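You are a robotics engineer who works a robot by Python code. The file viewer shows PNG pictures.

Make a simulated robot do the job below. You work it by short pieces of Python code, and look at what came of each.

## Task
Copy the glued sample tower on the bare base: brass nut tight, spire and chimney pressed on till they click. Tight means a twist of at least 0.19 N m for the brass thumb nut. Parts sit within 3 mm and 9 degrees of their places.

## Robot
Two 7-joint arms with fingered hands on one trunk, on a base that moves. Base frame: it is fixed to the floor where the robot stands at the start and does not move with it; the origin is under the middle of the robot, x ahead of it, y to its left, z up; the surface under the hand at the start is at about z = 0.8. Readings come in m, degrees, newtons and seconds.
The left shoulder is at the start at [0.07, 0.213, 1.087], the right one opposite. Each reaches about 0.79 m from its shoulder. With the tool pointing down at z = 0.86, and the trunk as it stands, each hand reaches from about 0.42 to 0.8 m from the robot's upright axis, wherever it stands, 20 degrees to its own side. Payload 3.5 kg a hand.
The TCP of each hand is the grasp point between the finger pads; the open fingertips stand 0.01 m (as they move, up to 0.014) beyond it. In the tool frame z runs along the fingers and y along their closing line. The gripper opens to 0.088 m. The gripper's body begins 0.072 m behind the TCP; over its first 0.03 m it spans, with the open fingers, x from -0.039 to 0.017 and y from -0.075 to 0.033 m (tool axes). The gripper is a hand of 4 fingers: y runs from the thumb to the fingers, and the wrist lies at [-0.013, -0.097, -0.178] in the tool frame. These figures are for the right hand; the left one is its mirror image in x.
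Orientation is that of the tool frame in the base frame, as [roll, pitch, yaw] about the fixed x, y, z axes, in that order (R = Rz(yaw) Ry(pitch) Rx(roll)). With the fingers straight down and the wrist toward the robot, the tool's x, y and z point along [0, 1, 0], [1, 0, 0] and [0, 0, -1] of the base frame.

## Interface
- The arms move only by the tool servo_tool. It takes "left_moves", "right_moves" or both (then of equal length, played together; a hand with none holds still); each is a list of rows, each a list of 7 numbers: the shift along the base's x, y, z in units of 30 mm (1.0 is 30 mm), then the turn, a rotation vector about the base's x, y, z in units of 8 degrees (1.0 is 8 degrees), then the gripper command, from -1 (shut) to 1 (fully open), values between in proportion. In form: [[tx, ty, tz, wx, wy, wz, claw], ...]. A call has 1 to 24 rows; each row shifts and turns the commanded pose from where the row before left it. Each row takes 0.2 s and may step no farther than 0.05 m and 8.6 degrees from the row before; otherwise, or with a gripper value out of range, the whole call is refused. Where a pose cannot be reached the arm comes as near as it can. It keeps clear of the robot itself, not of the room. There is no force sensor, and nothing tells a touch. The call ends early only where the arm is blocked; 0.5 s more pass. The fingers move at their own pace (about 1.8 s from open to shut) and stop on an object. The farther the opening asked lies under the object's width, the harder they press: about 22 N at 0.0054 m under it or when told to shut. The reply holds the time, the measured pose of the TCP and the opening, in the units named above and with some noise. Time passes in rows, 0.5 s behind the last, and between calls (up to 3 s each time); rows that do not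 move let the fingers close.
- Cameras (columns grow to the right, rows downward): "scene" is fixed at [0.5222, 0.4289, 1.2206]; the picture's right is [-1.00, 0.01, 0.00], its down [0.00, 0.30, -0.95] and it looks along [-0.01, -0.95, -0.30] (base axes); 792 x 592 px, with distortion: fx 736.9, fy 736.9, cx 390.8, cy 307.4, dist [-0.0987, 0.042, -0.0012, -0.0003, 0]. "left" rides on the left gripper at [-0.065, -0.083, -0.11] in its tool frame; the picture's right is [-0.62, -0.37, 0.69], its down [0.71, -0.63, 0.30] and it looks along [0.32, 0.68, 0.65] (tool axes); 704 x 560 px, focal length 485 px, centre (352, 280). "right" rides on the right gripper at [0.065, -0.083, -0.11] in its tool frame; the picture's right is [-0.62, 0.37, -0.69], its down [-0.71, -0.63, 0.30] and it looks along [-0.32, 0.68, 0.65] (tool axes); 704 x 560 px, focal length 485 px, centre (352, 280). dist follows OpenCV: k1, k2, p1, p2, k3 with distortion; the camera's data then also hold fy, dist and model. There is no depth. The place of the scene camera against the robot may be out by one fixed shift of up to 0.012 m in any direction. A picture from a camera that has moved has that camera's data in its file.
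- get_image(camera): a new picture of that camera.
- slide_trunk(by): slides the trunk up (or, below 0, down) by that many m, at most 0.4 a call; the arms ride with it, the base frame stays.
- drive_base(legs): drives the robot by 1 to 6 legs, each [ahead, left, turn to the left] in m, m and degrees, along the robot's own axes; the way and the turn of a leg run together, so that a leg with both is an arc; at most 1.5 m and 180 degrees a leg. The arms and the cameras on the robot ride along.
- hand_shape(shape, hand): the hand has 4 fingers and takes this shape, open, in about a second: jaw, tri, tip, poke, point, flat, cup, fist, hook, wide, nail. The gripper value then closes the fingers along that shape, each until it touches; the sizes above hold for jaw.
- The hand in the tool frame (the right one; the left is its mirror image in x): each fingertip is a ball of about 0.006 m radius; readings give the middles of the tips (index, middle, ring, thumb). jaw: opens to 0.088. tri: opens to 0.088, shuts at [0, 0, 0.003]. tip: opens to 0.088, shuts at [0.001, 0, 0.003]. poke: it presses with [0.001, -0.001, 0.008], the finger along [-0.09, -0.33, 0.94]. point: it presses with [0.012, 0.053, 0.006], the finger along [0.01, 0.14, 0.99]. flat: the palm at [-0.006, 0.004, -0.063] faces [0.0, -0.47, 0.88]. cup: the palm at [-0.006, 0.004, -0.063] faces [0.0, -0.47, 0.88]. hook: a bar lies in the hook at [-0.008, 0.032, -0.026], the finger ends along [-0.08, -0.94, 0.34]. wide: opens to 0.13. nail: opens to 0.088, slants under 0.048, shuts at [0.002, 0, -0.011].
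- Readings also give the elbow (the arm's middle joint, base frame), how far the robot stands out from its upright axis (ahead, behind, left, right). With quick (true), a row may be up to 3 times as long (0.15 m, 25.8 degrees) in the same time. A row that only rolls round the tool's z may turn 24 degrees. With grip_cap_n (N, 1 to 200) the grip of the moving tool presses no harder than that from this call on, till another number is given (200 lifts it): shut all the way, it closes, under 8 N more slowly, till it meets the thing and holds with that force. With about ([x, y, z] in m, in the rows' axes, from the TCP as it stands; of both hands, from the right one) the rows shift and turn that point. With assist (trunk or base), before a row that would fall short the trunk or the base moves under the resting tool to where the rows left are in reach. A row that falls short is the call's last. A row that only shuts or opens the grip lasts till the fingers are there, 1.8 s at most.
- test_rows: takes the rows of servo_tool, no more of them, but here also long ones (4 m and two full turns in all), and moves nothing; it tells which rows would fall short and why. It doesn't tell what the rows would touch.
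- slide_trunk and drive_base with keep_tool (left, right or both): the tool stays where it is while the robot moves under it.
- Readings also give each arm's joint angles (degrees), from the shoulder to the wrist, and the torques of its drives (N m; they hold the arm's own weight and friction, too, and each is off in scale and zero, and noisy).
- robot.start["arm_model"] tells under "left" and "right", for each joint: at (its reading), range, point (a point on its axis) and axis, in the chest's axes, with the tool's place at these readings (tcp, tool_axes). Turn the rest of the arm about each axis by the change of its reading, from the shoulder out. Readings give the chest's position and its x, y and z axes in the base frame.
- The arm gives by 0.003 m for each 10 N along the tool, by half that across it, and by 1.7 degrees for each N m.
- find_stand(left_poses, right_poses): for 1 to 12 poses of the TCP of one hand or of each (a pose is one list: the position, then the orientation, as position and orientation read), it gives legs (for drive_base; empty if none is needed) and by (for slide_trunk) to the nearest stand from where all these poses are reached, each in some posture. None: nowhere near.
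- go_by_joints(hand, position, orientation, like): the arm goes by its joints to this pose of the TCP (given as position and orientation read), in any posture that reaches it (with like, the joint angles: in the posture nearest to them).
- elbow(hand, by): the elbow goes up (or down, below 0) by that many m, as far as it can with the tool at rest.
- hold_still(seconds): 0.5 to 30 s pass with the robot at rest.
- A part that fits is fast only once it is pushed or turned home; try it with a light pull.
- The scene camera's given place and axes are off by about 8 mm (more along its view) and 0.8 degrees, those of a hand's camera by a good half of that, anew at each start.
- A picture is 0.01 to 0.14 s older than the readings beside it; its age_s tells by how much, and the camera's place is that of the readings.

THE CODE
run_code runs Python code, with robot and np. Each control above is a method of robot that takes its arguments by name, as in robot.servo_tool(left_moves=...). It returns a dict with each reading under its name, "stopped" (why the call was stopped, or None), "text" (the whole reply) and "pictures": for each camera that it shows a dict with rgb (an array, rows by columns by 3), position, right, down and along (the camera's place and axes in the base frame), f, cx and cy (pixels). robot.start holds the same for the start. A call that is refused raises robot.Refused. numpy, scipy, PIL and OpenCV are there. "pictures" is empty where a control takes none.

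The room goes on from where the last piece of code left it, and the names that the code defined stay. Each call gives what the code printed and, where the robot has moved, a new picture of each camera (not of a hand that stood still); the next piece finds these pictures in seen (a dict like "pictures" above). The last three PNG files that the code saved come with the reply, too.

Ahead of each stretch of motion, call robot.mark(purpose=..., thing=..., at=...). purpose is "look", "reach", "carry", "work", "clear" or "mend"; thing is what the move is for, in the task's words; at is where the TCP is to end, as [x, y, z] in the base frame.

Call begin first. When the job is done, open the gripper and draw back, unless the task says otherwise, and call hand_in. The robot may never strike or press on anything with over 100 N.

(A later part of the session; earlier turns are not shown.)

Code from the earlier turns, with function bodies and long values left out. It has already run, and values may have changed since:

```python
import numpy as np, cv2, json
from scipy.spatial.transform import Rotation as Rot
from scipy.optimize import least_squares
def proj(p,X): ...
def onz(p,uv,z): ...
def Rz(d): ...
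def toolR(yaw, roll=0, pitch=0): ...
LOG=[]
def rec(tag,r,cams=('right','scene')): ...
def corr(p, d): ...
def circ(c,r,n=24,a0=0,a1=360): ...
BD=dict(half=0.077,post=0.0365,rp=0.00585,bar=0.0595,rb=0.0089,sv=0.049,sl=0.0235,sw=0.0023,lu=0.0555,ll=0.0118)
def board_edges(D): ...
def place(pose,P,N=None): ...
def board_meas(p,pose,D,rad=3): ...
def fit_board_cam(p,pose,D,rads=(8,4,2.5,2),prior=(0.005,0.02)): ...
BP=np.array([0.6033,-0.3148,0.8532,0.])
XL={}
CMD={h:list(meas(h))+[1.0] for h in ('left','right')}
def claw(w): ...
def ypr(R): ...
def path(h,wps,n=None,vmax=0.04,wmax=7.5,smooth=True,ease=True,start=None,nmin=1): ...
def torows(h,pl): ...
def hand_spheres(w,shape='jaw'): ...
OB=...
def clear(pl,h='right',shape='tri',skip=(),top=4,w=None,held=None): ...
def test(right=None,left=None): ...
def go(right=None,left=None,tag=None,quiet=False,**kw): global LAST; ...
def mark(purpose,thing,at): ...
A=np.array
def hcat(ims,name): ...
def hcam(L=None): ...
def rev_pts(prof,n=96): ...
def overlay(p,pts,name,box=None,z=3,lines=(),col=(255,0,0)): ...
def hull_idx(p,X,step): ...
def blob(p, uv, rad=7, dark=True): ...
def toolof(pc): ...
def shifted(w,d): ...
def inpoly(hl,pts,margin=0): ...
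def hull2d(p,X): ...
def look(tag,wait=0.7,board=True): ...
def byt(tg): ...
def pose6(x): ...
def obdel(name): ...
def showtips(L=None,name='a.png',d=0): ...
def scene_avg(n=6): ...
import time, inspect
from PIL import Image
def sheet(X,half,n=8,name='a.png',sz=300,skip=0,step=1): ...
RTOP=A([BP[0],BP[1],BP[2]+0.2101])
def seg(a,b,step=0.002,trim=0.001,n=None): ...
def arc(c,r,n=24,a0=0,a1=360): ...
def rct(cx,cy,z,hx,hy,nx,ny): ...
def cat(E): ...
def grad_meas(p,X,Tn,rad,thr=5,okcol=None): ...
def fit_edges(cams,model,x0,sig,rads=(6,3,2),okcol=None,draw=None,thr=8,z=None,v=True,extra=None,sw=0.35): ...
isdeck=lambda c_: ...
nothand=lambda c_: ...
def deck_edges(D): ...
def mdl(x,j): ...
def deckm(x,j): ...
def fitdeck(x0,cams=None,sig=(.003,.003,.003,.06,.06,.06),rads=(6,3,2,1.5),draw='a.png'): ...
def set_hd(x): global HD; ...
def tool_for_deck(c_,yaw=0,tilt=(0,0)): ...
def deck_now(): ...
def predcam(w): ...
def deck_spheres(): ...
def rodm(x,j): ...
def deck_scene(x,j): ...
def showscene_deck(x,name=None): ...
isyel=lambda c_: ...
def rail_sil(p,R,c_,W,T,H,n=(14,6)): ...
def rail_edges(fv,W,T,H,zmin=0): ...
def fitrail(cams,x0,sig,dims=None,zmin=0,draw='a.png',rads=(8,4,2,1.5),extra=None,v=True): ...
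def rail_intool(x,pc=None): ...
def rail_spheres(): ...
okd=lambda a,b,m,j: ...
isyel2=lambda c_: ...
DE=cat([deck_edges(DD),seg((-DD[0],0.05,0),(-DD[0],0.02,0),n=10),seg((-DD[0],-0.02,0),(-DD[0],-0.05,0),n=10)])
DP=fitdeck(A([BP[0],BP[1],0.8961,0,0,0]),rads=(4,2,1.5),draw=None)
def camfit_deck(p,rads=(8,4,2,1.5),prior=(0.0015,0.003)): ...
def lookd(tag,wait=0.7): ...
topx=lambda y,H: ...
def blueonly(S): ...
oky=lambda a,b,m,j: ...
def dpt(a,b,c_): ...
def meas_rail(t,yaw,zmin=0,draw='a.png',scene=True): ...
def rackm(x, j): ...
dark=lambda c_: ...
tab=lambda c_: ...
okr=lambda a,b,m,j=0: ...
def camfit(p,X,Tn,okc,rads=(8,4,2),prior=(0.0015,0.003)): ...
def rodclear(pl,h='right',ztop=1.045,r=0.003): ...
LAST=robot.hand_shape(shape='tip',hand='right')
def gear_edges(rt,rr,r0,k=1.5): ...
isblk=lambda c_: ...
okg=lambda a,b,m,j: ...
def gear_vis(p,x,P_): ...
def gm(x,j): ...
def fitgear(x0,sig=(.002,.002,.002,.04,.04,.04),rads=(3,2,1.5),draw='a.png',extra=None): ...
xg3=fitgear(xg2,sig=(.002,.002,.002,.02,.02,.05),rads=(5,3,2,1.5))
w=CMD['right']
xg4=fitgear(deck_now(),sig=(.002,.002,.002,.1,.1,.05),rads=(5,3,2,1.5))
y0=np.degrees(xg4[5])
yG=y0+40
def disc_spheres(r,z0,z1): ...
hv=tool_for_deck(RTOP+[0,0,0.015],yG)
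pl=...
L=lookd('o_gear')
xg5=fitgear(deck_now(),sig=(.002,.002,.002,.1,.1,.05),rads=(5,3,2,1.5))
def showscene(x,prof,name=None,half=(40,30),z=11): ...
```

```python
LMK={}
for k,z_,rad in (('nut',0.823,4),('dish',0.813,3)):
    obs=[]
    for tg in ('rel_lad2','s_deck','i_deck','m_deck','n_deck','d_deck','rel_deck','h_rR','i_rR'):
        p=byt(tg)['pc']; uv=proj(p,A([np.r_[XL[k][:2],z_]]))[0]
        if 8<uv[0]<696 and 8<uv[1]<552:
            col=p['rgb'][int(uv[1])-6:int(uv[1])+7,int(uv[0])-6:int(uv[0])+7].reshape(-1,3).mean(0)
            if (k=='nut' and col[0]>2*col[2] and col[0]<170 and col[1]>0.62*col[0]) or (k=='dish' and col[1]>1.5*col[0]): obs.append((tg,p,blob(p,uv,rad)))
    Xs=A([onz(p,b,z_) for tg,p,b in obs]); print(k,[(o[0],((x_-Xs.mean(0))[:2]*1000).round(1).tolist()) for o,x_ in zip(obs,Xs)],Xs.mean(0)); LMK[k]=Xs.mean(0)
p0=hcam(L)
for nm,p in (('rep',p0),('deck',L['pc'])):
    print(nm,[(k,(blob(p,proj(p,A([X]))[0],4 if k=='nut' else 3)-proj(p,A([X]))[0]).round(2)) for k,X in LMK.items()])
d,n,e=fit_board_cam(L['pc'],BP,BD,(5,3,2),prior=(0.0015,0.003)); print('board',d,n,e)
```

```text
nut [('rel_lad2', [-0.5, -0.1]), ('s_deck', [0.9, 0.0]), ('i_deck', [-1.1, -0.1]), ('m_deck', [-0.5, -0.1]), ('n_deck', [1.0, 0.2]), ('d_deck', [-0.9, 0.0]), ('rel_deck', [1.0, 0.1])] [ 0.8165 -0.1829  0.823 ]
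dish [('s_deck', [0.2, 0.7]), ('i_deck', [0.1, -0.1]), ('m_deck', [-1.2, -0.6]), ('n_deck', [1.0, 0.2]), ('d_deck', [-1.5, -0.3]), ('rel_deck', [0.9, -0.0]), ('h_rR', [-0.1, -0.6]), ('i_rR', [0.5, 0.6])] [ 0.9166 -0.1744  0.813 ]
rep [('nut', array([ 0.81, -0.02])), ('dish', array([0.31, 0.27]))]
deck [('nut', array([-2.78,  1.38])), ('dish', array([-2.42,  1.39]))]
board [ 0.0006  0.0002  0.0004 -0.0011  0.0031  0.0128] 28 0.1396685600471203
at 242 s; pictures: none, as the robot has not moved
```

```python
def camfit_all(p,rads=(6,3,2),prior=(0.0015,0.002),use_lm=True,v=True,hide=None):
    PB=place(BP,board_edges(BD)[0]); y=np.zeros(9); dk=lambda y:DP+np.r_[y[6],y[7],0,0,0,y[8]]
    for rad in rads:
        q=corr(p,y[:6]); X,Tn=deckm(dk(y),0); ok,m,n=grad_meas(q,X,Tn,rad,8,lambda a,b,m:okd(a,b,m,0))
        ok&=~((np.abs(DE[0][:,1])>0.0435)&(np.abs(DE[0][:,1])<0.0505)&(np.abs(DE[0][:,0])<0.029)&(DE[0][:,2]>0.003))
        if hide is not None: ok&=~hide(DE[0])
        i,mb,nb=board_meas(q,BP,BD,rad); lm=[]
        if use_lm:
            for k,Xk in LMK.items():
                uv=proj(q,A([Xk]))[0]
                if 10<uv[0]<694 and 10<uv[1]<550 and (Xk-q['position'])@q['along']>0.05:
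                    col=q['rgb'][int(uv[1])-6:int(uv[1])+7,int(uv[0])-6:int(uv[0])+7].reshape(-1,3).mean(0)
                    if (k=='nut' and col[0]>2*col[2] and col[0]<170 and col[1]>0.62*col[0]) or (k=='dish' and col[1]>1.5*col[0]) or (k=='roof' and col[0]>2.5*col[1]): lm.append((Xk,blob(q,uv,3 if k=='dish' else 4)))
        def f(y):
            q=corr(p,y[:6]); r=[((proj(q,deckm(dk(y),0)[0][ok])-m[ok])*n[ok]).sum(1)/0.6,((proj(q,PB[i])-mb)*nb).sum(1)/0.5 if len(i) else []]
            r+=[(proj(q,A([Xk]))[0]-b)/0.5 for Xk,b in lm]
            return np.concatenate(r+[y[:3]/prior[0],y[3:6]/prior[1],y[6:8]/0.0004,[y[8]/0.008]])
        y=least_squares(f,y,loss='cauchy',f_scale=max(1.5,rad/2),x_scale=[1e-3]*3+[3e-3]*3+[1e-3,1e-3,1e-2]).x
    if v: print('  camfit n deck/board/lm',int(ok.sum()),len(i),len(lm),'d mm',(y[:3]*1000).round(2),'deg',np.degrees(y[3:6]).round(2),'deck mm',(y[6:8]*1000).round(2),'deg',np.degrees(y[8]).round(2))
    return y,int(ok.sum())+len(i),dk(y)
for tg in ('h_rR','d_rR','stand3','h_rL','j_rL','d_rL','rel_rL','o_gear'):
    print(tg,end=''); y,n,dk=camfit_all(hcam(byt(tg)))
L['pc']=corr(hcam(L),y[:6]); print(toolof(L['pc'])[0])
```

```text
h_rR  camfit n deck/board/lm 144 96 1 d mm [ 0.58  2.34 -0.29] deg [-0.05  0.03 -0.08] deck mm [-0.02 -0.06] deg 0.04
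d_rR  camfit n deck/board/lm 132 93 1 d mm [-0.91 -0.06 -0.76] deg [ 0.03  0.05 -0.05] deck mm [-0.18 -0.34] deg -0.14
stand3  camfit n deck/board/lm 166 111 0 d mm [-0.88 -1.2  -1.81] deg [ 0.03  0.02 -0.03] deck mm [-0.1   0.46] deg -0.27
h_rL  camfit n deck/board/lm 150 73 0 d mm [-2.18  0.63 -1.72] deg [0.06 0.12 0.01] deck mm [0.58 0.62] deg -0.18
j_rL  camfit n deck/board/lm 149 83 0 d mm [-0.88 -0.25 -1.46] deg [0.07 0.05 0.02] deck mm [0.51 0.63] deg -0.28
d_rL  camfit n deck/board/lm 154 79 0 d mm [-1.51  0.38 -1.88] deg [ 0.06 -0.   -0.03] deck mm [1.48 0.4 ] deg -0.53
rel_rL  camfit n deck/board/lm 97 70 0 d mm [-1.45 -0.3  -2.89] deg [-0.03  0.07 -0.04] deck mm [1.01 0.31] deg -0.35
o_gear  camfit n deck/board/lm 118 28 2 d mm [-0.48 -0.34 -0.35] deg [-0.03  0.   -0.01] deck mm [0.16 0.17] deg -0.79
[ 0.6132 -0.3203  1.061 ]
at 242 s; pictures: none, as the robot has not moved
```

```python
DP=dk.copy(); print(DP)
def lookA(tag,wait=0.7,**kw):
    time.sleep(wait); L=rec(tag,LAST); p=hcam(L); y,n,dk=camfit_all(p,**kw); L['pc']=corr(p,y[:6]); est=toolof(L['pc']); pc,Rc,_=CMD['right']; L['nb']=n; L['cmd']=(pc.copy(),Rc.copy())
    print(f'[{tag}] pose',est[0],ypr(est[1]),'| est-cmd mm',((est[0]-pc)*1000).round(2),'deg',np.degrees(Rot.from_matrix(est[1]@Rc.T).as_rotvec()).round(2),'w',LAST['right_grip_width'],'q',A(LAST['right_joint angles']).round())
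    if n>=50: CMD['right'][:2]=est
    return L
CMD['right'][:2]=toolof(L['pc']); xg5=fitgear(deck_now(),sig=(.002,.002,.002,.1,.1,.05),draw=None); set_hd(xg5); yG=np.degrees(xg5[5])
w=tool_for_deck(RTOP+[-0.0002,0.0001,0.0118],yG)
go([shifted(w,[0,0,0.002]),w],quiet=True); L=lookA('p_gear'); xg5=fitgear(deck_now(),draw=None); print('off rod mm',((xg5[:3]-RTOP)*1000).round(2)); S8,_=showscene(xg5,[(0.0248,0),(0.0248,-0.01)],'b.png')
```

```text
[ 0.6147 -0.3227  0.8964  0.      0.     -0.0057]
fit [ 0.6139 -0.3218  1.0601  0.0009  0.0024 -0.0029] 
 sd*1e3 [0.18 0.04 0.27 5.34 4.04 2.68] n [45] rms 0.15
gear [ 0.6139 -0.3218  1.0601] tilt [0.05 0.14] yaw -0.2 TCP-gear mm (along,left,up) [-0.96  1.35  0.85]
  camfit n deck/board/lm 116 29 2 d mm [-0.5  -0.61 -0.15] deg [-0.03  0.02 -0.01] deck mm [-0.03 -0.1 ] deg -0.05
[p_gear] pose [ 0.6143 -0.3212  1.0563] [-8.66 29.37  0.73] | est-cmd mm [ 0.24 -0.24 -0.6 ] deg [-0.02  0.17  0.01] w 0.0434 q [166.  -4. -49. 124. -52. -11.  12.]
fit [ 0.615  -0.3227  1.0555  0.0046  0.0008 -0.0022] 
 sd*1e3 [0.18 0.04 0.27 5.27 4.02 2.66] n [46] rms 0.14
gear [ 0.615  -0.3227  1.0555] tilt [0.27 0.05] yaw -0.1 TCP-gear mm (along,left,up) [-0.9   1.35  0.76]
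off rod mm [-0.02 -0.13 11.29]
at 243 s; pictures: scene, right, b.png
```

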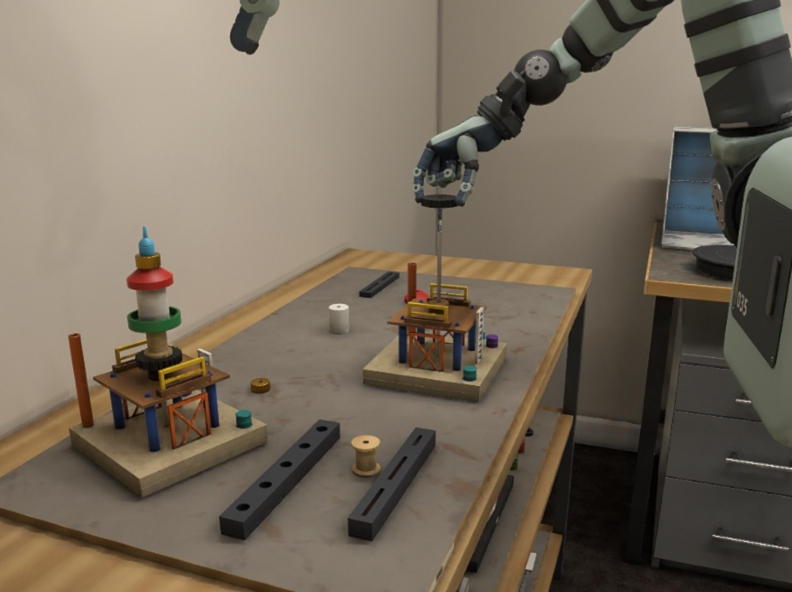

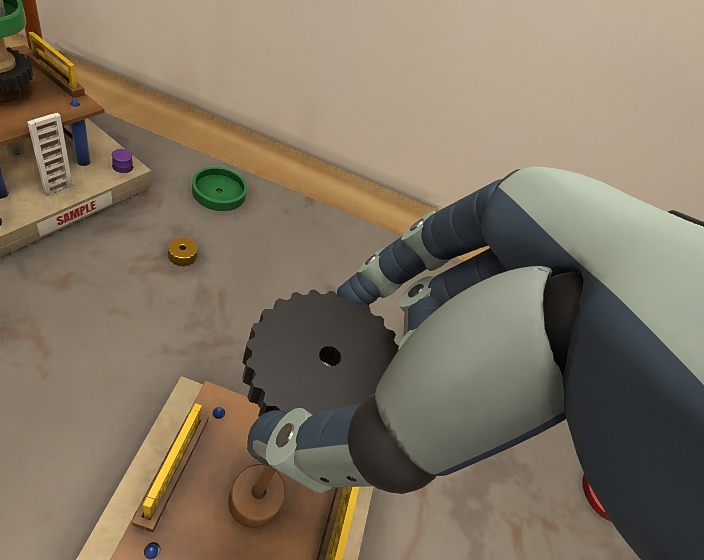

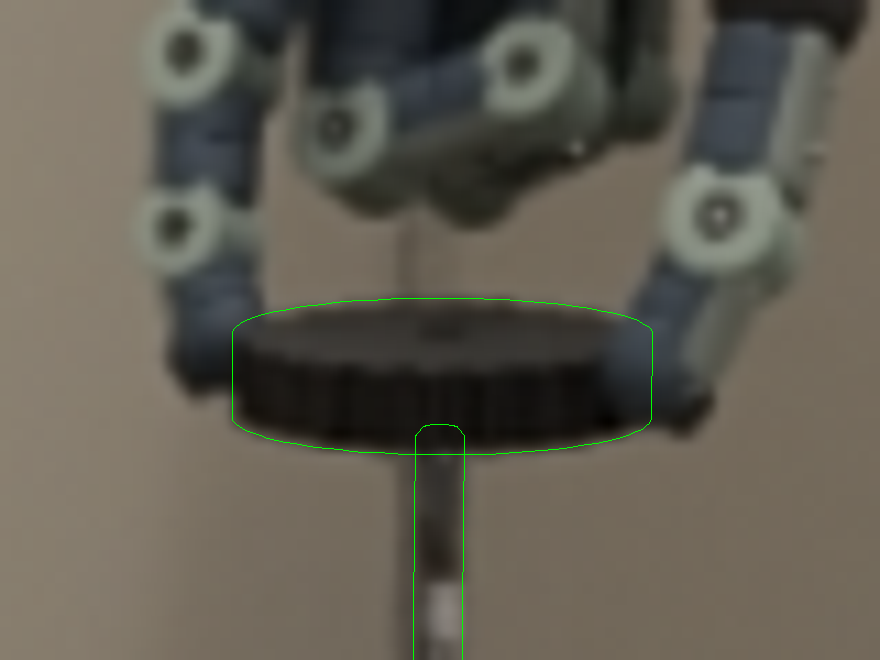

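```python
set_hd(xg5); w=tool_for_deck(RTOP+[0,0,0.0113],yG)
go([shifted(w,[0,0,-dz]) for dz in (0.0015,0.004,0.008,0.014)],quiet=True); L=lookA('i_gear'); xg5=fitgear(deck_now(),draw=None); print('off rod mm',((xg5[:3]-RTOP)*1000).round(2))
```

```text
camfit n deck/board/lm 108 27 2 d mm [-0.45 -1.12 -0.79] deg [ 0.03 -0.05 -0.03] deck mm [0.19 0.04] deg -0.01
[i_gear] pose [ 0.615  -0.3204  1.0419] [-8.47 29.5   0.28] | est-cmd mm [ 0.73  0.65 -0.35] deg [ 0.02 -0.14  0.01] w 0.0434 q [160.  -6. -54. 125. -60.  -7.  11.]
fit [ 0.6157 -0.3219  1.0413  0.0033 -0.0005 -0.002 ] 
 sd*1e3 [0.19 0.04 0.28 5.86 4.21 2.9 ] n [47] rms 0.19
gear [ 0.6157 -0.3219  1.0413] tilt [ 0.19 -0.03] yaw -0.1 TCP-gear mm (along,left,up) [-0.88  1.37  0.64]
off rod mm [ 0.71  0.63 -2.93]
at 244 s; pictures: scene, right
```

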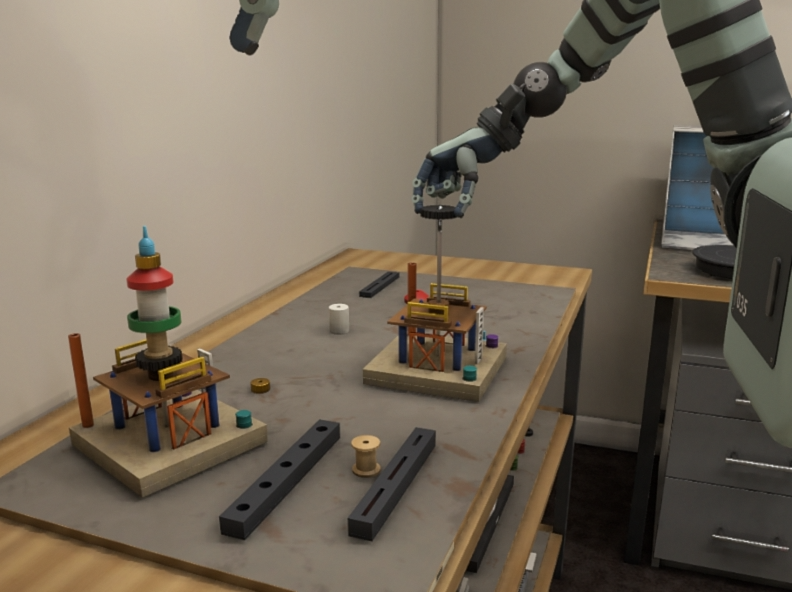

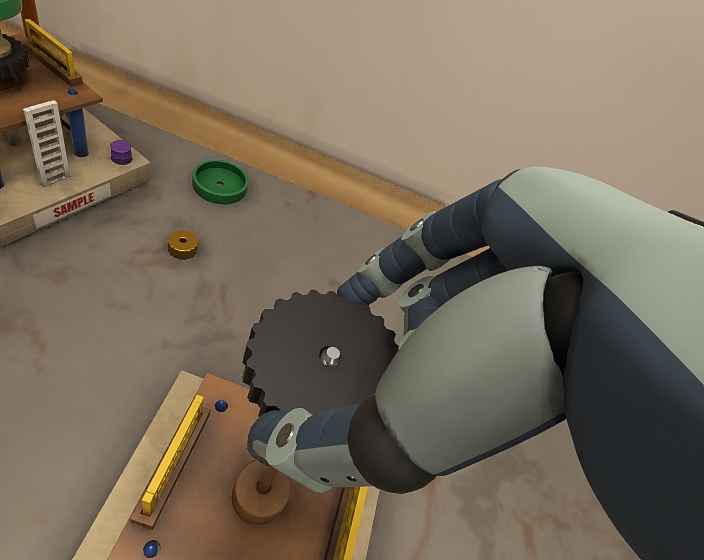

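```python
set_hd(xg5); wa=tool_for_deck(RTOP+[0.0002,0.0001,-0.008],yG); wb=tool_for_deck([BP[0]+0.0001,BP[1],0.985],yG); wc=tool_for_deck([BP[0],BP[1],0.9245],yG)
pl=[wa]+path('right',[wc],start=wa,vmax=0.012); clear(pl,w=0.046,top=5); test(pl)
print(robot.test_rows(right_moves=torows('right',pl)))
```

```text
n 12 ik 0.2 q [143.   5. -48. 130. -59.  12.  -4.] clear mm: [('hub', 9, 12, 10), ('railR', 11, 12, 23), ('deck', 15, 12, 10), ('rod', 16, 8, 39), ('lad', 22, 12, 28)]
every row is in reach
right fingertips at the last pose, as now bent (base frame): [[0.484, -0.533, 0.923], [0.442, -0.546, 0.966], [0.433, -0.558, 0.963], [0.434, -0.505, 0.923]]
{'stopped': None, 'text': 'every row is in reach\nright fingertips at the last pose, as now bent (base frame): [[0.484, -0.533, 0.923], [0.442, -0.546, 0.966], [0.433, -0.558, 0.963], [0.434, -0.505, 0.923]]', 'every row is in reach': '', 'right fingertips at the last pose, as now bent (base frame)': [[0.484, -0.533, 0.923], [0.442, -0.546, 0.966], [0.433, -0.558, 0.963], [0.434, -0.505, 0.923]], 'pictures': {}}
at 244 s; pictures: scene
```

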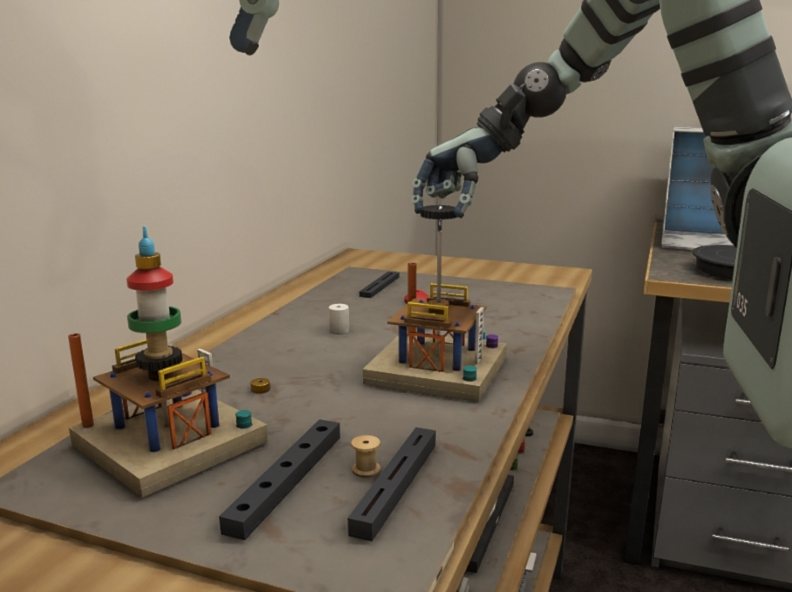

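```python
pl=[wa]+path('right',[wb],start=wa,vmax=0.011,ease=False); go(pl,quiet=True); L=lookA('m_gear'); xg5=fitgear(deck_now(),draw=None); print('off rod mm',((xg5[:3]-RTOP)*1000).round(2))
if np.hypot(*xg5[3:5])<0.05:
    set_hd(xg5); wc=tool_for_deck([BP[0],BP[1],0.9232],np.degrees(xg5[5]))
    go(path('right',[wc],vmax=0.011),quiet=True); L=lookA('d_gear'); xg5=fitgear(deck_now(),draw=None); print('off rod mm',((xg5[:3]-RTOP)*1000).round(2)); S8,_=showscene(xg5,[(0.0248,0),(0.0248,-0.01)],'b.png')
```

```text
camfit n deck/board/lm 71 26 2 d mm [-0.33  0.23 -1.07] deg [-0.02 -0.07 -0.08] deck mm [ 0.12 -0.17] deg 0.02
[m_gear] pose [ 0.6136 -0.3212  0.9866] [-8.43 29.54  0.3 ] | est-cmd mm [-0.8  -0.13  0.99] deg [0.07 0.19 0.1 ] w 0.0434 q [153.  -2. -52. 129. -59.   2.   3.]
fit [ 0.6144 -0.3227  0.9859  0.0047 -0.0009 -0.0021] 
 sd*1e3 [0.18 0.04 0.27 6.74 4.26 2.87] n [44] rms 0.18
gear [ 0.6144 -0.3227  0.9859] tilt [ 0.27 -0.05] yaw -0.1 TCP-gear mm (along,left,up) [-1.02  1.37  0.75]
off rod mm [ -0.56  -0.15 -58.34]
  camfit n deck/board/lm 89 29 2 d mm [-0.49 -0.6  -0.7 ] deg [ 0.04  0.   -0.01] deck mm [ 0.26 -0.29] deg 0.16
[d_gear] pose [ 0.6139 -0.321   0.9235] [-8.39 29.62  0.24] | est-cmd mm [-0.3  -0.01 -0.45] deg [0.13 0.21 0.01] w 0.0433 q [144.   5. -47. 130. -58.  12.  -4.]
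fit [ 0.6147 -0.3229  0.9226 -0.0047  0.0017  0.0094] 
 sd*1e3 [0.2  0.04 0.29 9.93 5.98 3.41] n [27] rms 0.1
gear [ 0.6147 -0.3229  0.9226] tilt [-0.27  0.1 ] yaw 0.5 TCP-gear mm (along,left,up) [-1.14  1.74  0.85]
off rod mm [  -0.24   -0.39 -121.59]
at 248 s; pictures: scene, right, b.png
```

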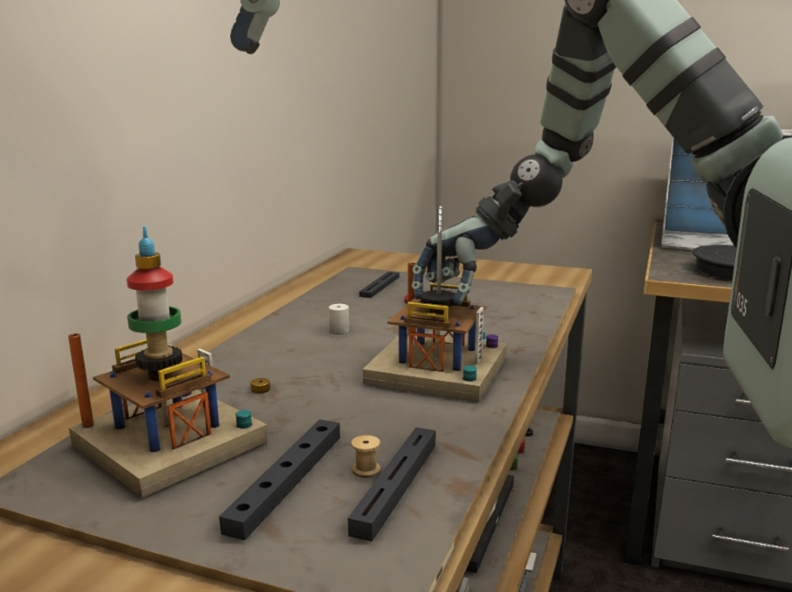

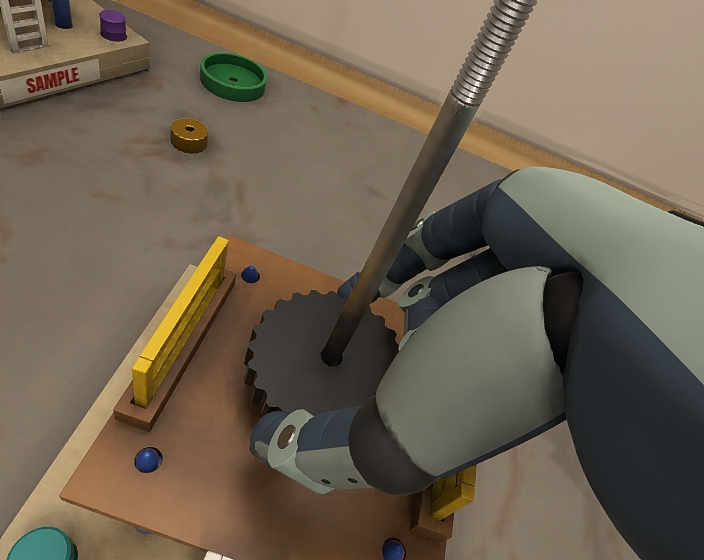

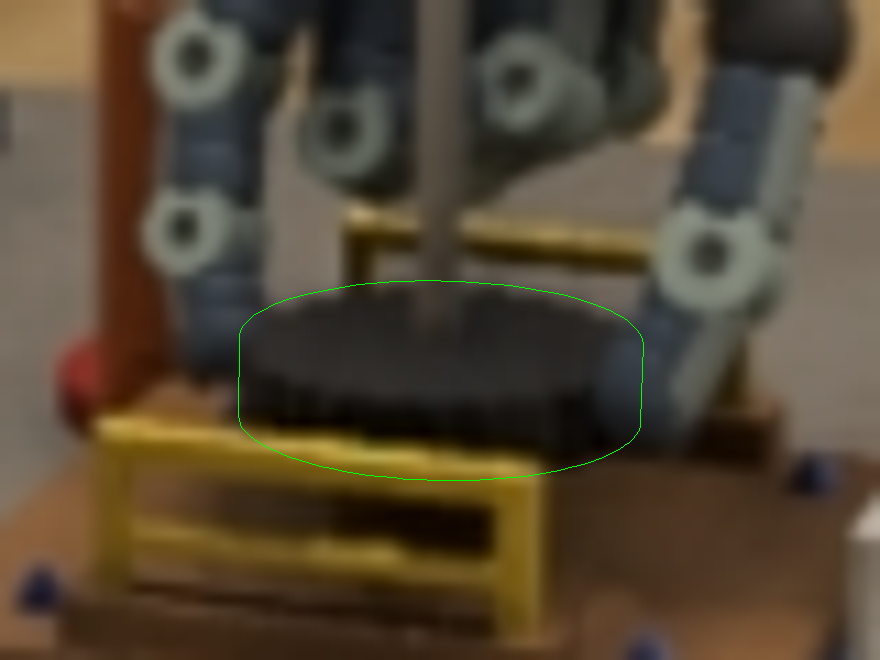

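```python
OB['gearT']=(BP[0],BP[1],0.025,0.9224)
_hs=hand_spheres
def hand_spheres(w,shape='jaw'):
    if shape!='tip': return _hs(w,shape)
    S_=[]; y=w/2+0.006
    def cap(a,b,r,n=4):
        for t in np.linspace(0,1,n): S_.append(np.r_[np.array(a)*(1-t)+np.array(b)*t,r])
    pip=(0.005,0.022+0.62*w/2,-0.036); cap((0,y,0.003),pip,0.0068,6); cap(pip,(0.01,0.025,-0.068),0.008)
    for xm in (-0.009,-0.026): cap((xm,0.025,-0.068),(xm,0.012,-0.030),0.008); cap((xm,0.012,-0.030),(xm,-0.015,-0.04),0.008)
    B=_hs(w,'tri'); return np.vstack([S_,B[28:]])
SP=A([0.606,-0.0415])
p,R,c_=CMD['right']; o=claw(0.060); st0=[p,R,o]
hv=[np.r_[SP,0.872],toolR(5,30),claw(0.042)]
pl=[st0,[p+[0,-0.002,0.008],R,o]]; st1=pl[-1]
pl+=path('right',[(p+[0,-0.010,0.07],None,o),(A([0.612,-0.325,1.085]),toolR(-6,30),claw(0.056)),(A([0.607,-0.2,1.07]),toolR(0,30),claw(0.05)),(A([0.606,-0.06,0.93]),toolR(5,30),claw(0.042)),hv],start=st1,vmax=0.044)
clear(pl[1:],shape='tip',top=7); rodclear(pl); test(pl[:24])
sheet(np.r_[SP,0.83],0.03,8,'a.png',step=2)
```

```text
n 15 ik 0.1 q [142. -21.   3. 123. -23.  30.  34.] clear mm: [('gearT', 3, 1, 0), ('railR', 10, 1, 21), ('rod', 12, 1, 15), ('lad', 16, 1, 26), ('hub', 17, 1, 0), ('deck', 20, 1, 26), ('spool', 21, 15, 26)]
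rod clearance (forearm,hand): [(87, 16), (90, 18), (98, 20), (120, 25), (146, 24), (167, 24), (169, 36), (158, 44), (148, 65), (135, 84), (121, 93), (115, 104), (119, 125), (127, 135), (139, 147), (145, 153)] elbow [ 0.401 -0.159  1.286]
every row is in reach
right fingertips at the last pose, as now bent (base frame): [[0.579, -0.263, 0.871], [0.541, -0.286, 0.913], [0.535, -0.299, 0.91], [0.525, -0.248, 0.871]]
at 248 s; pictures: scene, a.png
```

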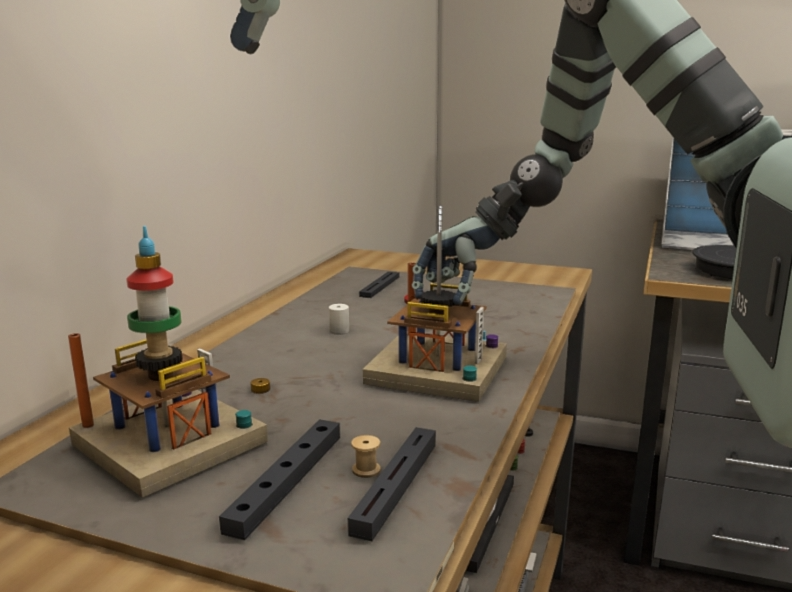

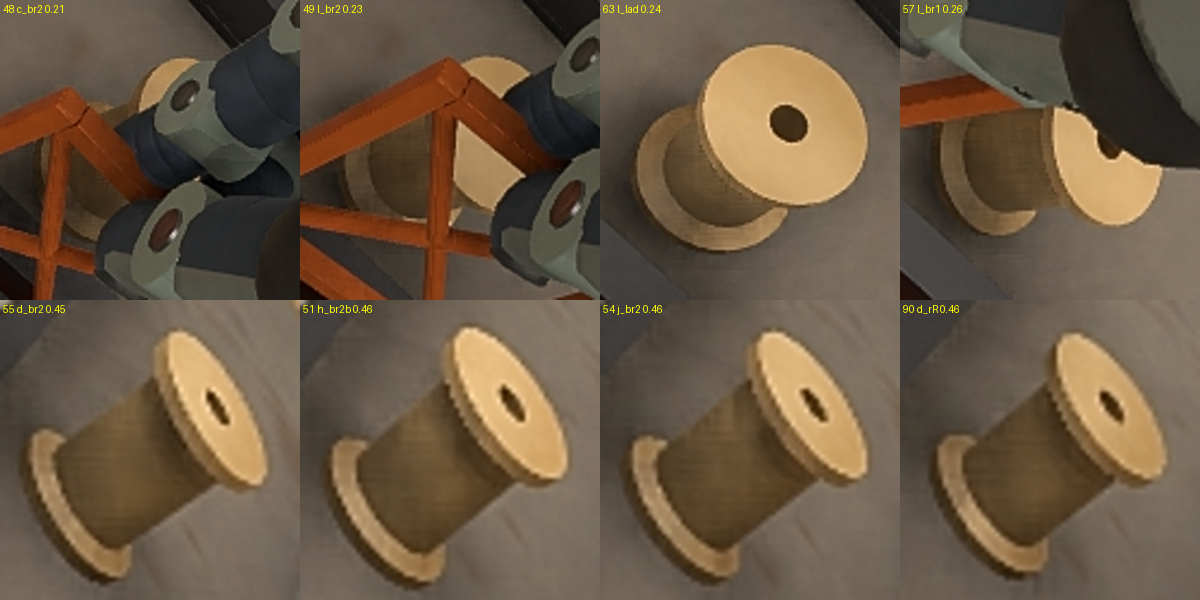

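```python
mark('clear','black gear',pl[6][0]); go(pl[:7],quiet=True); L=lookA('rel_gear',wait=0.2)
st1=CMD['right']; pl=path('right',[(A([0.607,-0.2,1.075]),toolR(0,30),claw(0.05)),(A([0.606,-0.06,0.93]),toolR(5,30),claw(0.042)),hv],vmax=0.044); rodclear(pl)
mark('reach','wooden spool',np.r_[SP,0.845]); go(pl); L=look('h_spool',board=False)
```

```text
camfit n deck/board/lm 55 25 2 d mm [0.18 2.11 0.16] deg [ 0.   -0.01  0.01] deck mm [0.03 0.17] deg 0.06
[rel_gear] pose [ 0.6109 -0.2915  1.0793] [-4.21 30.12 -0.3 ] | est-cmd mm [ 0.2   0.15 -0.29] deg [ 0.1  -0.26  0.1 ] w 0.0551 q [162. -12. -55. 123. -66. -11.  17.]
rod clearance (forearm,hand): [(163, 40), (156, 54), (146, 77), (133, 90), (121, 96), (116, 108), (120, 128), (128, 136), (140, 147), (145, 153)] elbow [ 0.401 -0.159  1.286]
t253.5 right at [ 0.6072 -0.0409  0.8737] ypr [ 4.6 29.8  0.1] err mm [1.2 0.6 1.7] deg [-0.21  0.07 -0.35] w 0.0419 
  q [141.2, -10.4, 11.3, 123.4, -11.5, 28.5, 29.6] tq [11.13, 2.18, 0.33, -2.78, -0.21, 0.46, 0.05] elb [ 0.419 -0.206  1.294] chest [ 0.126  -0.0981  1.0864]
[h_spool] pose [ 0.6058 -0.0416  0.8717] [ 4.61 29.87  0.09] nb 0 | est-cmd mm [-0.16 -0.07 -0.31] deg [-0.14  0.07 -0.35] | rep-est [-0.25 -0.11 -0.46] w 0.0419
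at 253 s; pictures: scene, right
```

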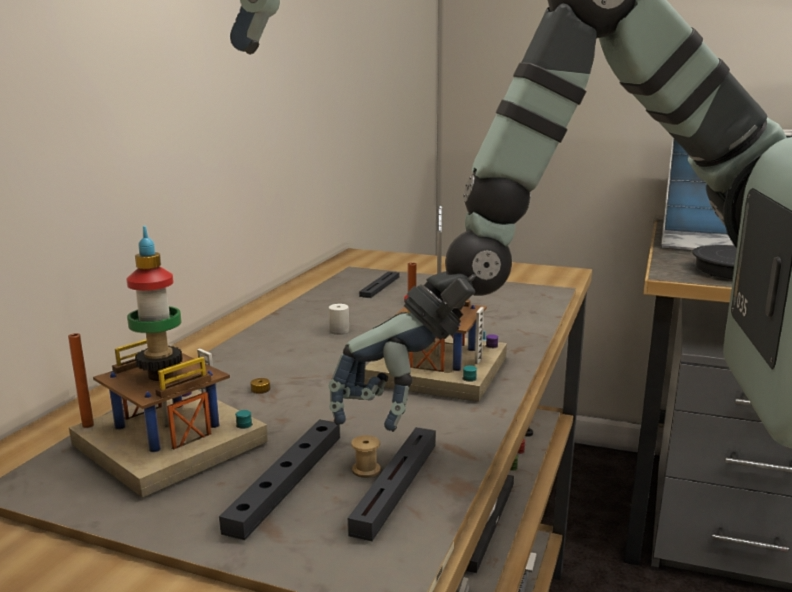

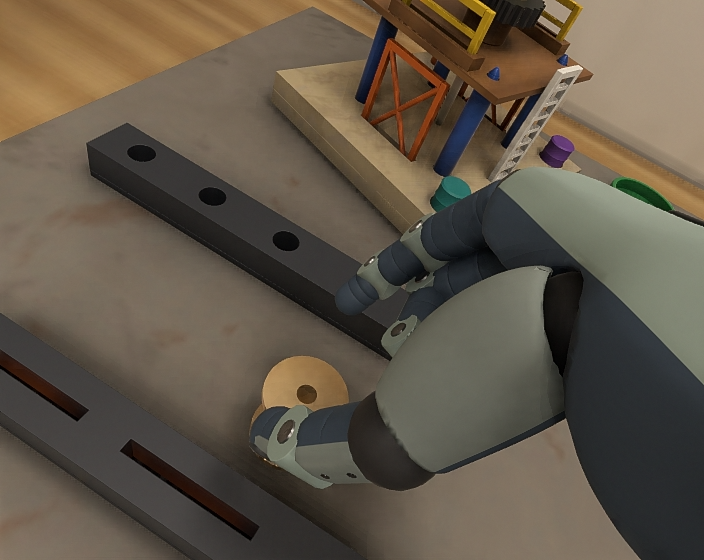

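```python
def rev_edges(p,x,pieces,rings,step):
    Rb,c_=pose6(x[:6]); Pl=[rev_pts(pr) for pr in pieces]; hs=[hull2d(p,P_@Rb.T+c_) for P_ in Pl]; IDX=[]
    for k,P_ in enumerate(Pl):
        X=P_@Rb.T+c_; i0,i1,f,n=hull_idx(p,X,step); uv=proj(p,X[i0]*(1-f)+X[i1]*f); ok=np.ones(len(uv),bool)
        for k2,h in enumerate(hs):
            if k2!=k: ok&=~inpoly(h,uv+n*1.5,0.5)
        IDX.append((i0[ok],i1[ok],f[ok]))
    return IDX
def rev_model(pieces,rings,IDX,camloc):
    E=[]
    for pr,(i0,i1,f) in zip(pieces,IDX):
        P_=rev_pts(pr); T_=P_[i1]-P_[i0]; E.append((P_[i0]*(1-f)+P_[i1]*f,T_/np.linalg.norm(T_,axis=1)[:,None]))
    az=np.degrees(np.arctan2(camloc[1],camloc[0]))
    for r,z,a0,a1,n in rings: E.append(arc((0,0,z),r,n,az+a0,az+a1))
    return cat(E)
def fitrev(part,x0,sig,cams=None,dims=None,dsig=None,rads=(6,3,2,1.5),draw='a.png',thr=8,extra=None,v=True):
    """part: dict(geo=lambda d:(pieces,rings),d=dims,col=(hand test,scene test))"""
    cams=cams or [LOG[-1]['pc'],S8avg()]; d0=A(dims if dims is not None else part['d'],float); nd=len(d0) if dsig is not None else 0
    xin=np.r_[x0[:6],d0[:nd]]; x=xin.copy(); sg=np.r_[sig[:5],1e-4,dsig if nd else []]; dd=lambda y:y[6:] if nd else d0
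    for it,rad in enumerate(rads):
        pcs,rg_=part['geo'](dd(x)); Rb,c_=pose6(x[:6]); pre=[(rev_edges(p,x,pcs,rg_,1.0 if p.get('dist') is not None else 2.5),Rb.T@(p['position']-c_),p.get('dist') is not None) for p in cams]
        def md(y,j):
            pcs,rg_=part['geo'](dd(y)); P_,T_=rev_model(pcs,[] if pre[j][2] else rg_,pre[j][0],pre[j][1]); Rb,c_=pose6(y[:6]); return P_@Rb.T+c_,T_@Rb.T
        okc=lambda a,b,m,j:part['col'][int(pre[j][2])](a,b)
        last=it==len(rads)-1
        x=fit_edges(cams,md,x,sg*1e3,rads=(rad,),okcol=okc,draw=draw if last else None,thr=thr,v=v and last,extra=lambda y:np.r_[(y-xin)/sg,extra(y) if extra else []])
    tp,tR=toolof(LOG[-1]['pc'])
    print('part',x[:3].round(4),'tilt',np.degrees(x[3:5]).round(2),'TCP-part mm (along,left,up)',(Rz(-ypr(tR)[0])@(tp-x[:3])*1000).round(2),'off rod',((x[:3]-RTOP)*1000).round(2),(x[6:]*1000).round(2) if nd else '')
    return x
def S8avg(n=4):
    S=scene_avg(n); q=dict(S); q['rgb']=np.clip(S['rgb'],0,255).astype(np.uint8); return q
iswd=lambda c_:(c_[:,0]>1.55*c_[:,2])&(c_[:,0]<1.5*c_[:,1])&(c_[:,0]>50)
notf=lambda c_:(c_[:,0]>c_[:,1]+1)&(c_[:,0]>c_[:,2]+2)   # not a finger
SPOOL=dict(geo=lambda d:([[(d[0],0),(d[0],-d[2])],[(d[1],-d[2]),(d[1],-d[3]+d[2])],[(d[0],-d[3]+d[2]),(d[0],-d[3])]],[(d[4],0,0,360,20),(d[0],0,-70,70,14)]),d=[0.015,0.011,0.003,0.034,0.0035],
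  col=(lambda a,b:(iswd(a)|iswd(b))&notf(a)&notf(b),lambda a,b:(iswd(a)^iswd(b))&notf(a)&notf(b)))
xs=fitrev(SPOOL,np.r_[SP,0.8441,0,0,0],[.002,.002,.001,1e-3,1e-3],dsig=[.001,.001,.001,.001,.0005],cams=[L['pc'],byt('l_lad').get('pc') or hcam(byt('l_lad')),S8avg()])
```

```text
fit [ 0.6066 -0.0416  0.8445  0.0003 -0.0001  0.      0.0148  0.0103  0.0003  0.0306  0.0035] 
 sd*1e3 [0.04 0.02 0.08 0.93 0.74 0.1  0.02 0.11 0.16 0.11 0.03] n [96, 142, 99] rms 0.49
part [ 0.6066 -0.0416  0.8445] tilt [ 0.02 -0.  ] TCP-part mm (along,left,up) [-0.75  0.06 27.2 ] off rod [  -8.38  280.95 -199.74] [14.82 10.25  0.28 30.55  3.49]
at 253 s; pictures: none, as the robot has not moved
```

```python
import os
print(os.path.getsize('a.png'),Image.open('a.png').size, time.time()-os.path.getmtime('a.png'))
Image.open('a.png').resize((1500,int(1500*Image.open('a.png').size[1]/Image.open('a.png').size[0]))).save('b.png')
```

```text
576307 (2038, 799) 12.952506065368652
at 253 s; pictures: b.png
```

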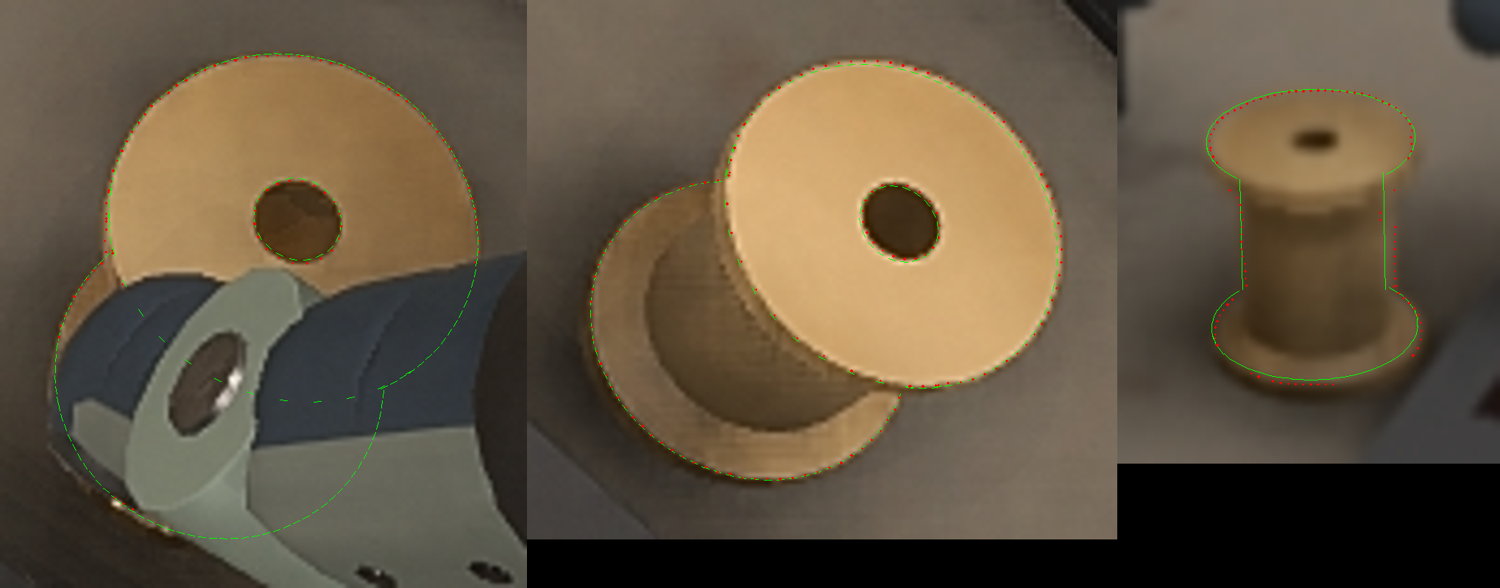

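```python
_hcat=hcat
def hcat(ims,name):
    _hcat(ims,name); im=Image.open(name)
    if im.width>1700: im.resize((1700,int(im.height*1700/im.width)),Image.BICUBIC).save(name)
SPOOL['d']=[0.01485,0.0108,0.0003,0.0308,0.0035]
xs=fitrev(SPOOL,xs[:6],[.002,.002,.002,1e-3,1e-3],cams=[L['pc']],draw=None)
g=xs[:3]+Rz(5)@A([0.0003,-0.0017,0.0003])
go(path('right',[(g,toolR(5,30),claw(0.039))],vmax=0.014),quiet=True); L=look('g_spool',board=False); print(LAST['right_fingertips'])
xs=fitrev(SPOOL,xs[:6],[.002,.002,.002,1e-3,1e-3],cams=[L['pc']]); showtips(L,'b.png')
```

```text
fit [ 0.6059 -0.0417  0.8453  0.0001  0.0001  0.    ] 
 sd*1e3 [0.11 0.03 0.18 0.95 0.87 0.1 ] n [95] rms 0.14
part [ 0.6059 -0.0417  0.8453] tilt [0.01 0.  ] TCP-part mm (along,left,up) [-0.06  0.17 26.41] off rod [  -9.06  280.79 -198.94] 
[g_spool] pose [ 0.6069 -0.0434  0.8459] [ 4.56 29.89  0.04] nb 0 | est-cmd mm [0.53 0.03 0.28] deg [-0.11  0.03 -0.42] | rep-est [0.8  0.05 0.42] w 0.0378
[[-0.0008, 0.0249, 0.0043], [-0.0066, -0.0032, -0.0392], [-0.0214, -0.0063, -0.0466], [-0.0004, -0.0261, 0.0032]]
fit [ 0.6061 -0.0415  0.8446 -0.0001  0.0004  0.    ] 
 sd*1e3 [0.07 0.02 0.1  0.87 0.77 0.1 ] n [140] rms 0.13
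part [ 0.6061 -0.0415  0.8446] tilt [-0.01  0.02] TCP-part mm (along,left,up) [ 0.64 -1.95  1.27] off rod [  -8.88  281.05 -199.63]
at 254 s; pictures: scene, right, a.png, b.png
```

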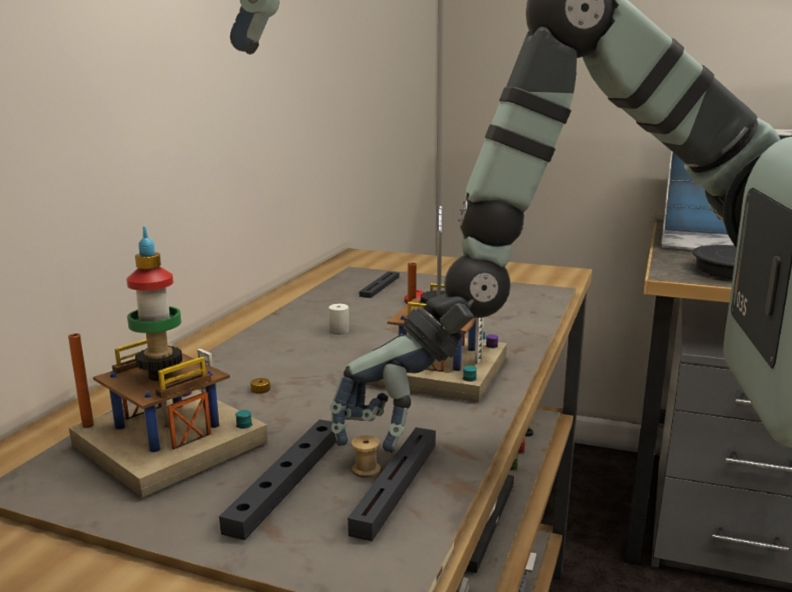

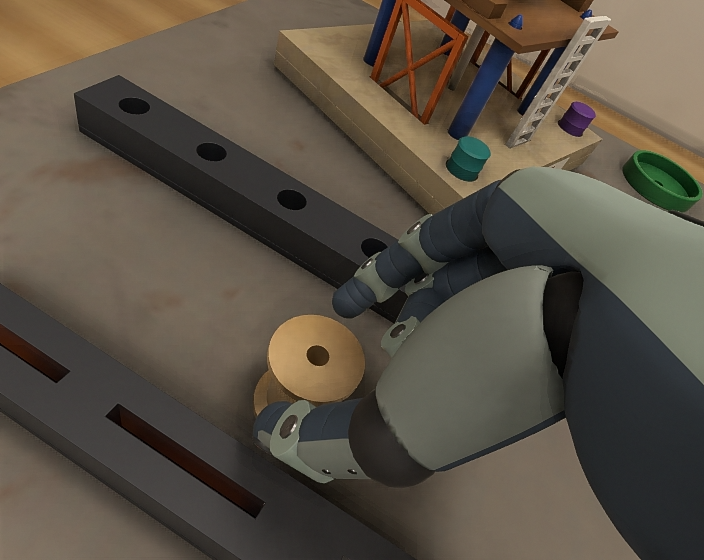

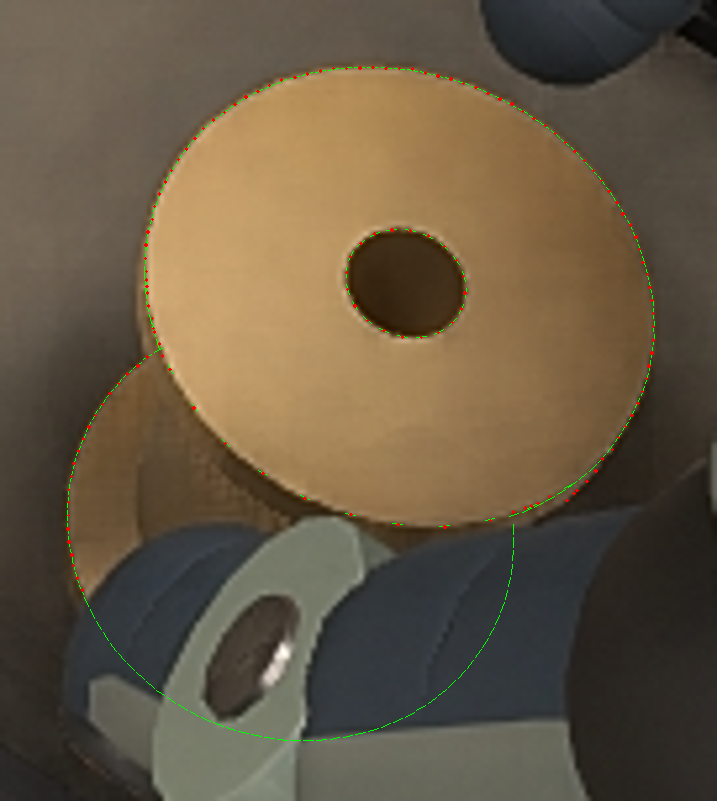

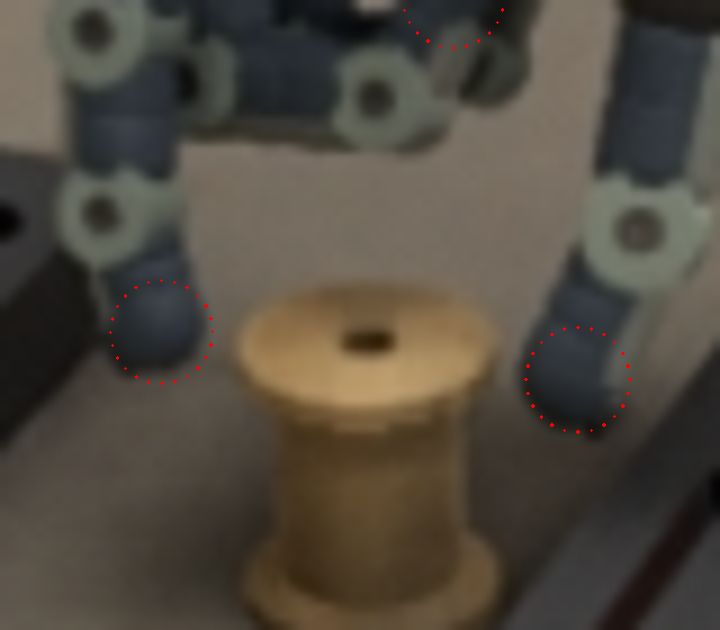

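```python
w=shifted(CMD['right'],[-0.0004,0.0003,-0.0003])
go([w,[w[0],w[1],-1.0]],grip_cap_n=8,quiet=True); L=look('c_spool',board=False); print(LAST['right_fingertips'])
xs=fitrev(SPOOL,xs[:6],[.002,.002,.002,.05,.05],cams=[L['pc']],draw=None); set_hd(xs)
if np.hypot(*xs[3:5])<0.1 and 0.02<LAST['right_grip_width']<0.033:
    mark('carry','wooden spool',[BP[0],BP[1],0.957]); obdel('spool'); w=CMD['right']
    go([shifted(w,[0,0,0.003]),shifted(w,[0,0,0.013]),shifted(w,[0,-0.002,0.032])],quiet=True); L=look('l_spool',board=False); print(LAST['right_fingertips'])
    xs=fitrev(SPOOL,deck_now(),[.002,.002,.002,.1,.1],cams=[L['pc'],S8avg()])
```

```text
[c_spool] pose [ 0.6064 -0.043   0.8456] [ 4.63 29.87 -0.01] nb 0 | est-cmd mm [-0.09  0.06 -0.  ] deg [-0.13 -0.02 -0.38] | rep-est [-0.14  0.09 -0.  ] w 0.023
[[-0.0003, 0.0173, 0.0044], [-0.0074, -0.0029, -0.0447], [-0.0213, -0.0065, -0.0501], [0.0003, -0.0192, 0.0028]]
fit [ 0.6064 -0.0415  0.8449  0.0118  0.0044  0.    ] 
 sd*1e3 [0.07 0.02 0.1  1.74 1.26 0.1 ] n [124] rms 0.15
part [ 0.6064 -0.0415  0.8449] tilt [0.68 0.25] TCP-part mm (along,left,up) [-0.08 -1.49  0.64] off rod [  -8.62  281.   -199.31] 
[l_spool] pose [ 0.6064 -0.0448  0.8774] [ 4.7  29.87  0.01] nb 0 | est-cmd mm [-0.02  0.17 -0.13] deg [-0.13 -0.   -0.3 ] | rep-est [-0.03  0.26 -0.2 ] w 0.0244
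[[0.0009, 0.0175, 0.0033], [-0.0073, -0.0017, -0.0494], [-0.0209, -0.0043, -0.0548], [-0.0007, -0.0202, 0.0033]]
fit [ 0.6059 -0.0431  0.8772 -0.0041  0.0046  0.0014] 
 sd*1e3 [0.05 0.02 0.07 1.74 1.24 0.1 ] n [127, 81] rms 0.32
part [ 0.6059 -0.0431  0.8772] tilt [-0.24  0.26] TCP-part mm (along,left,up) [ 0.32 -1.74  0.26] off rod [  -9.05  279.4  -167.05]
at 257 s; pictures: scene, right, a.png
```

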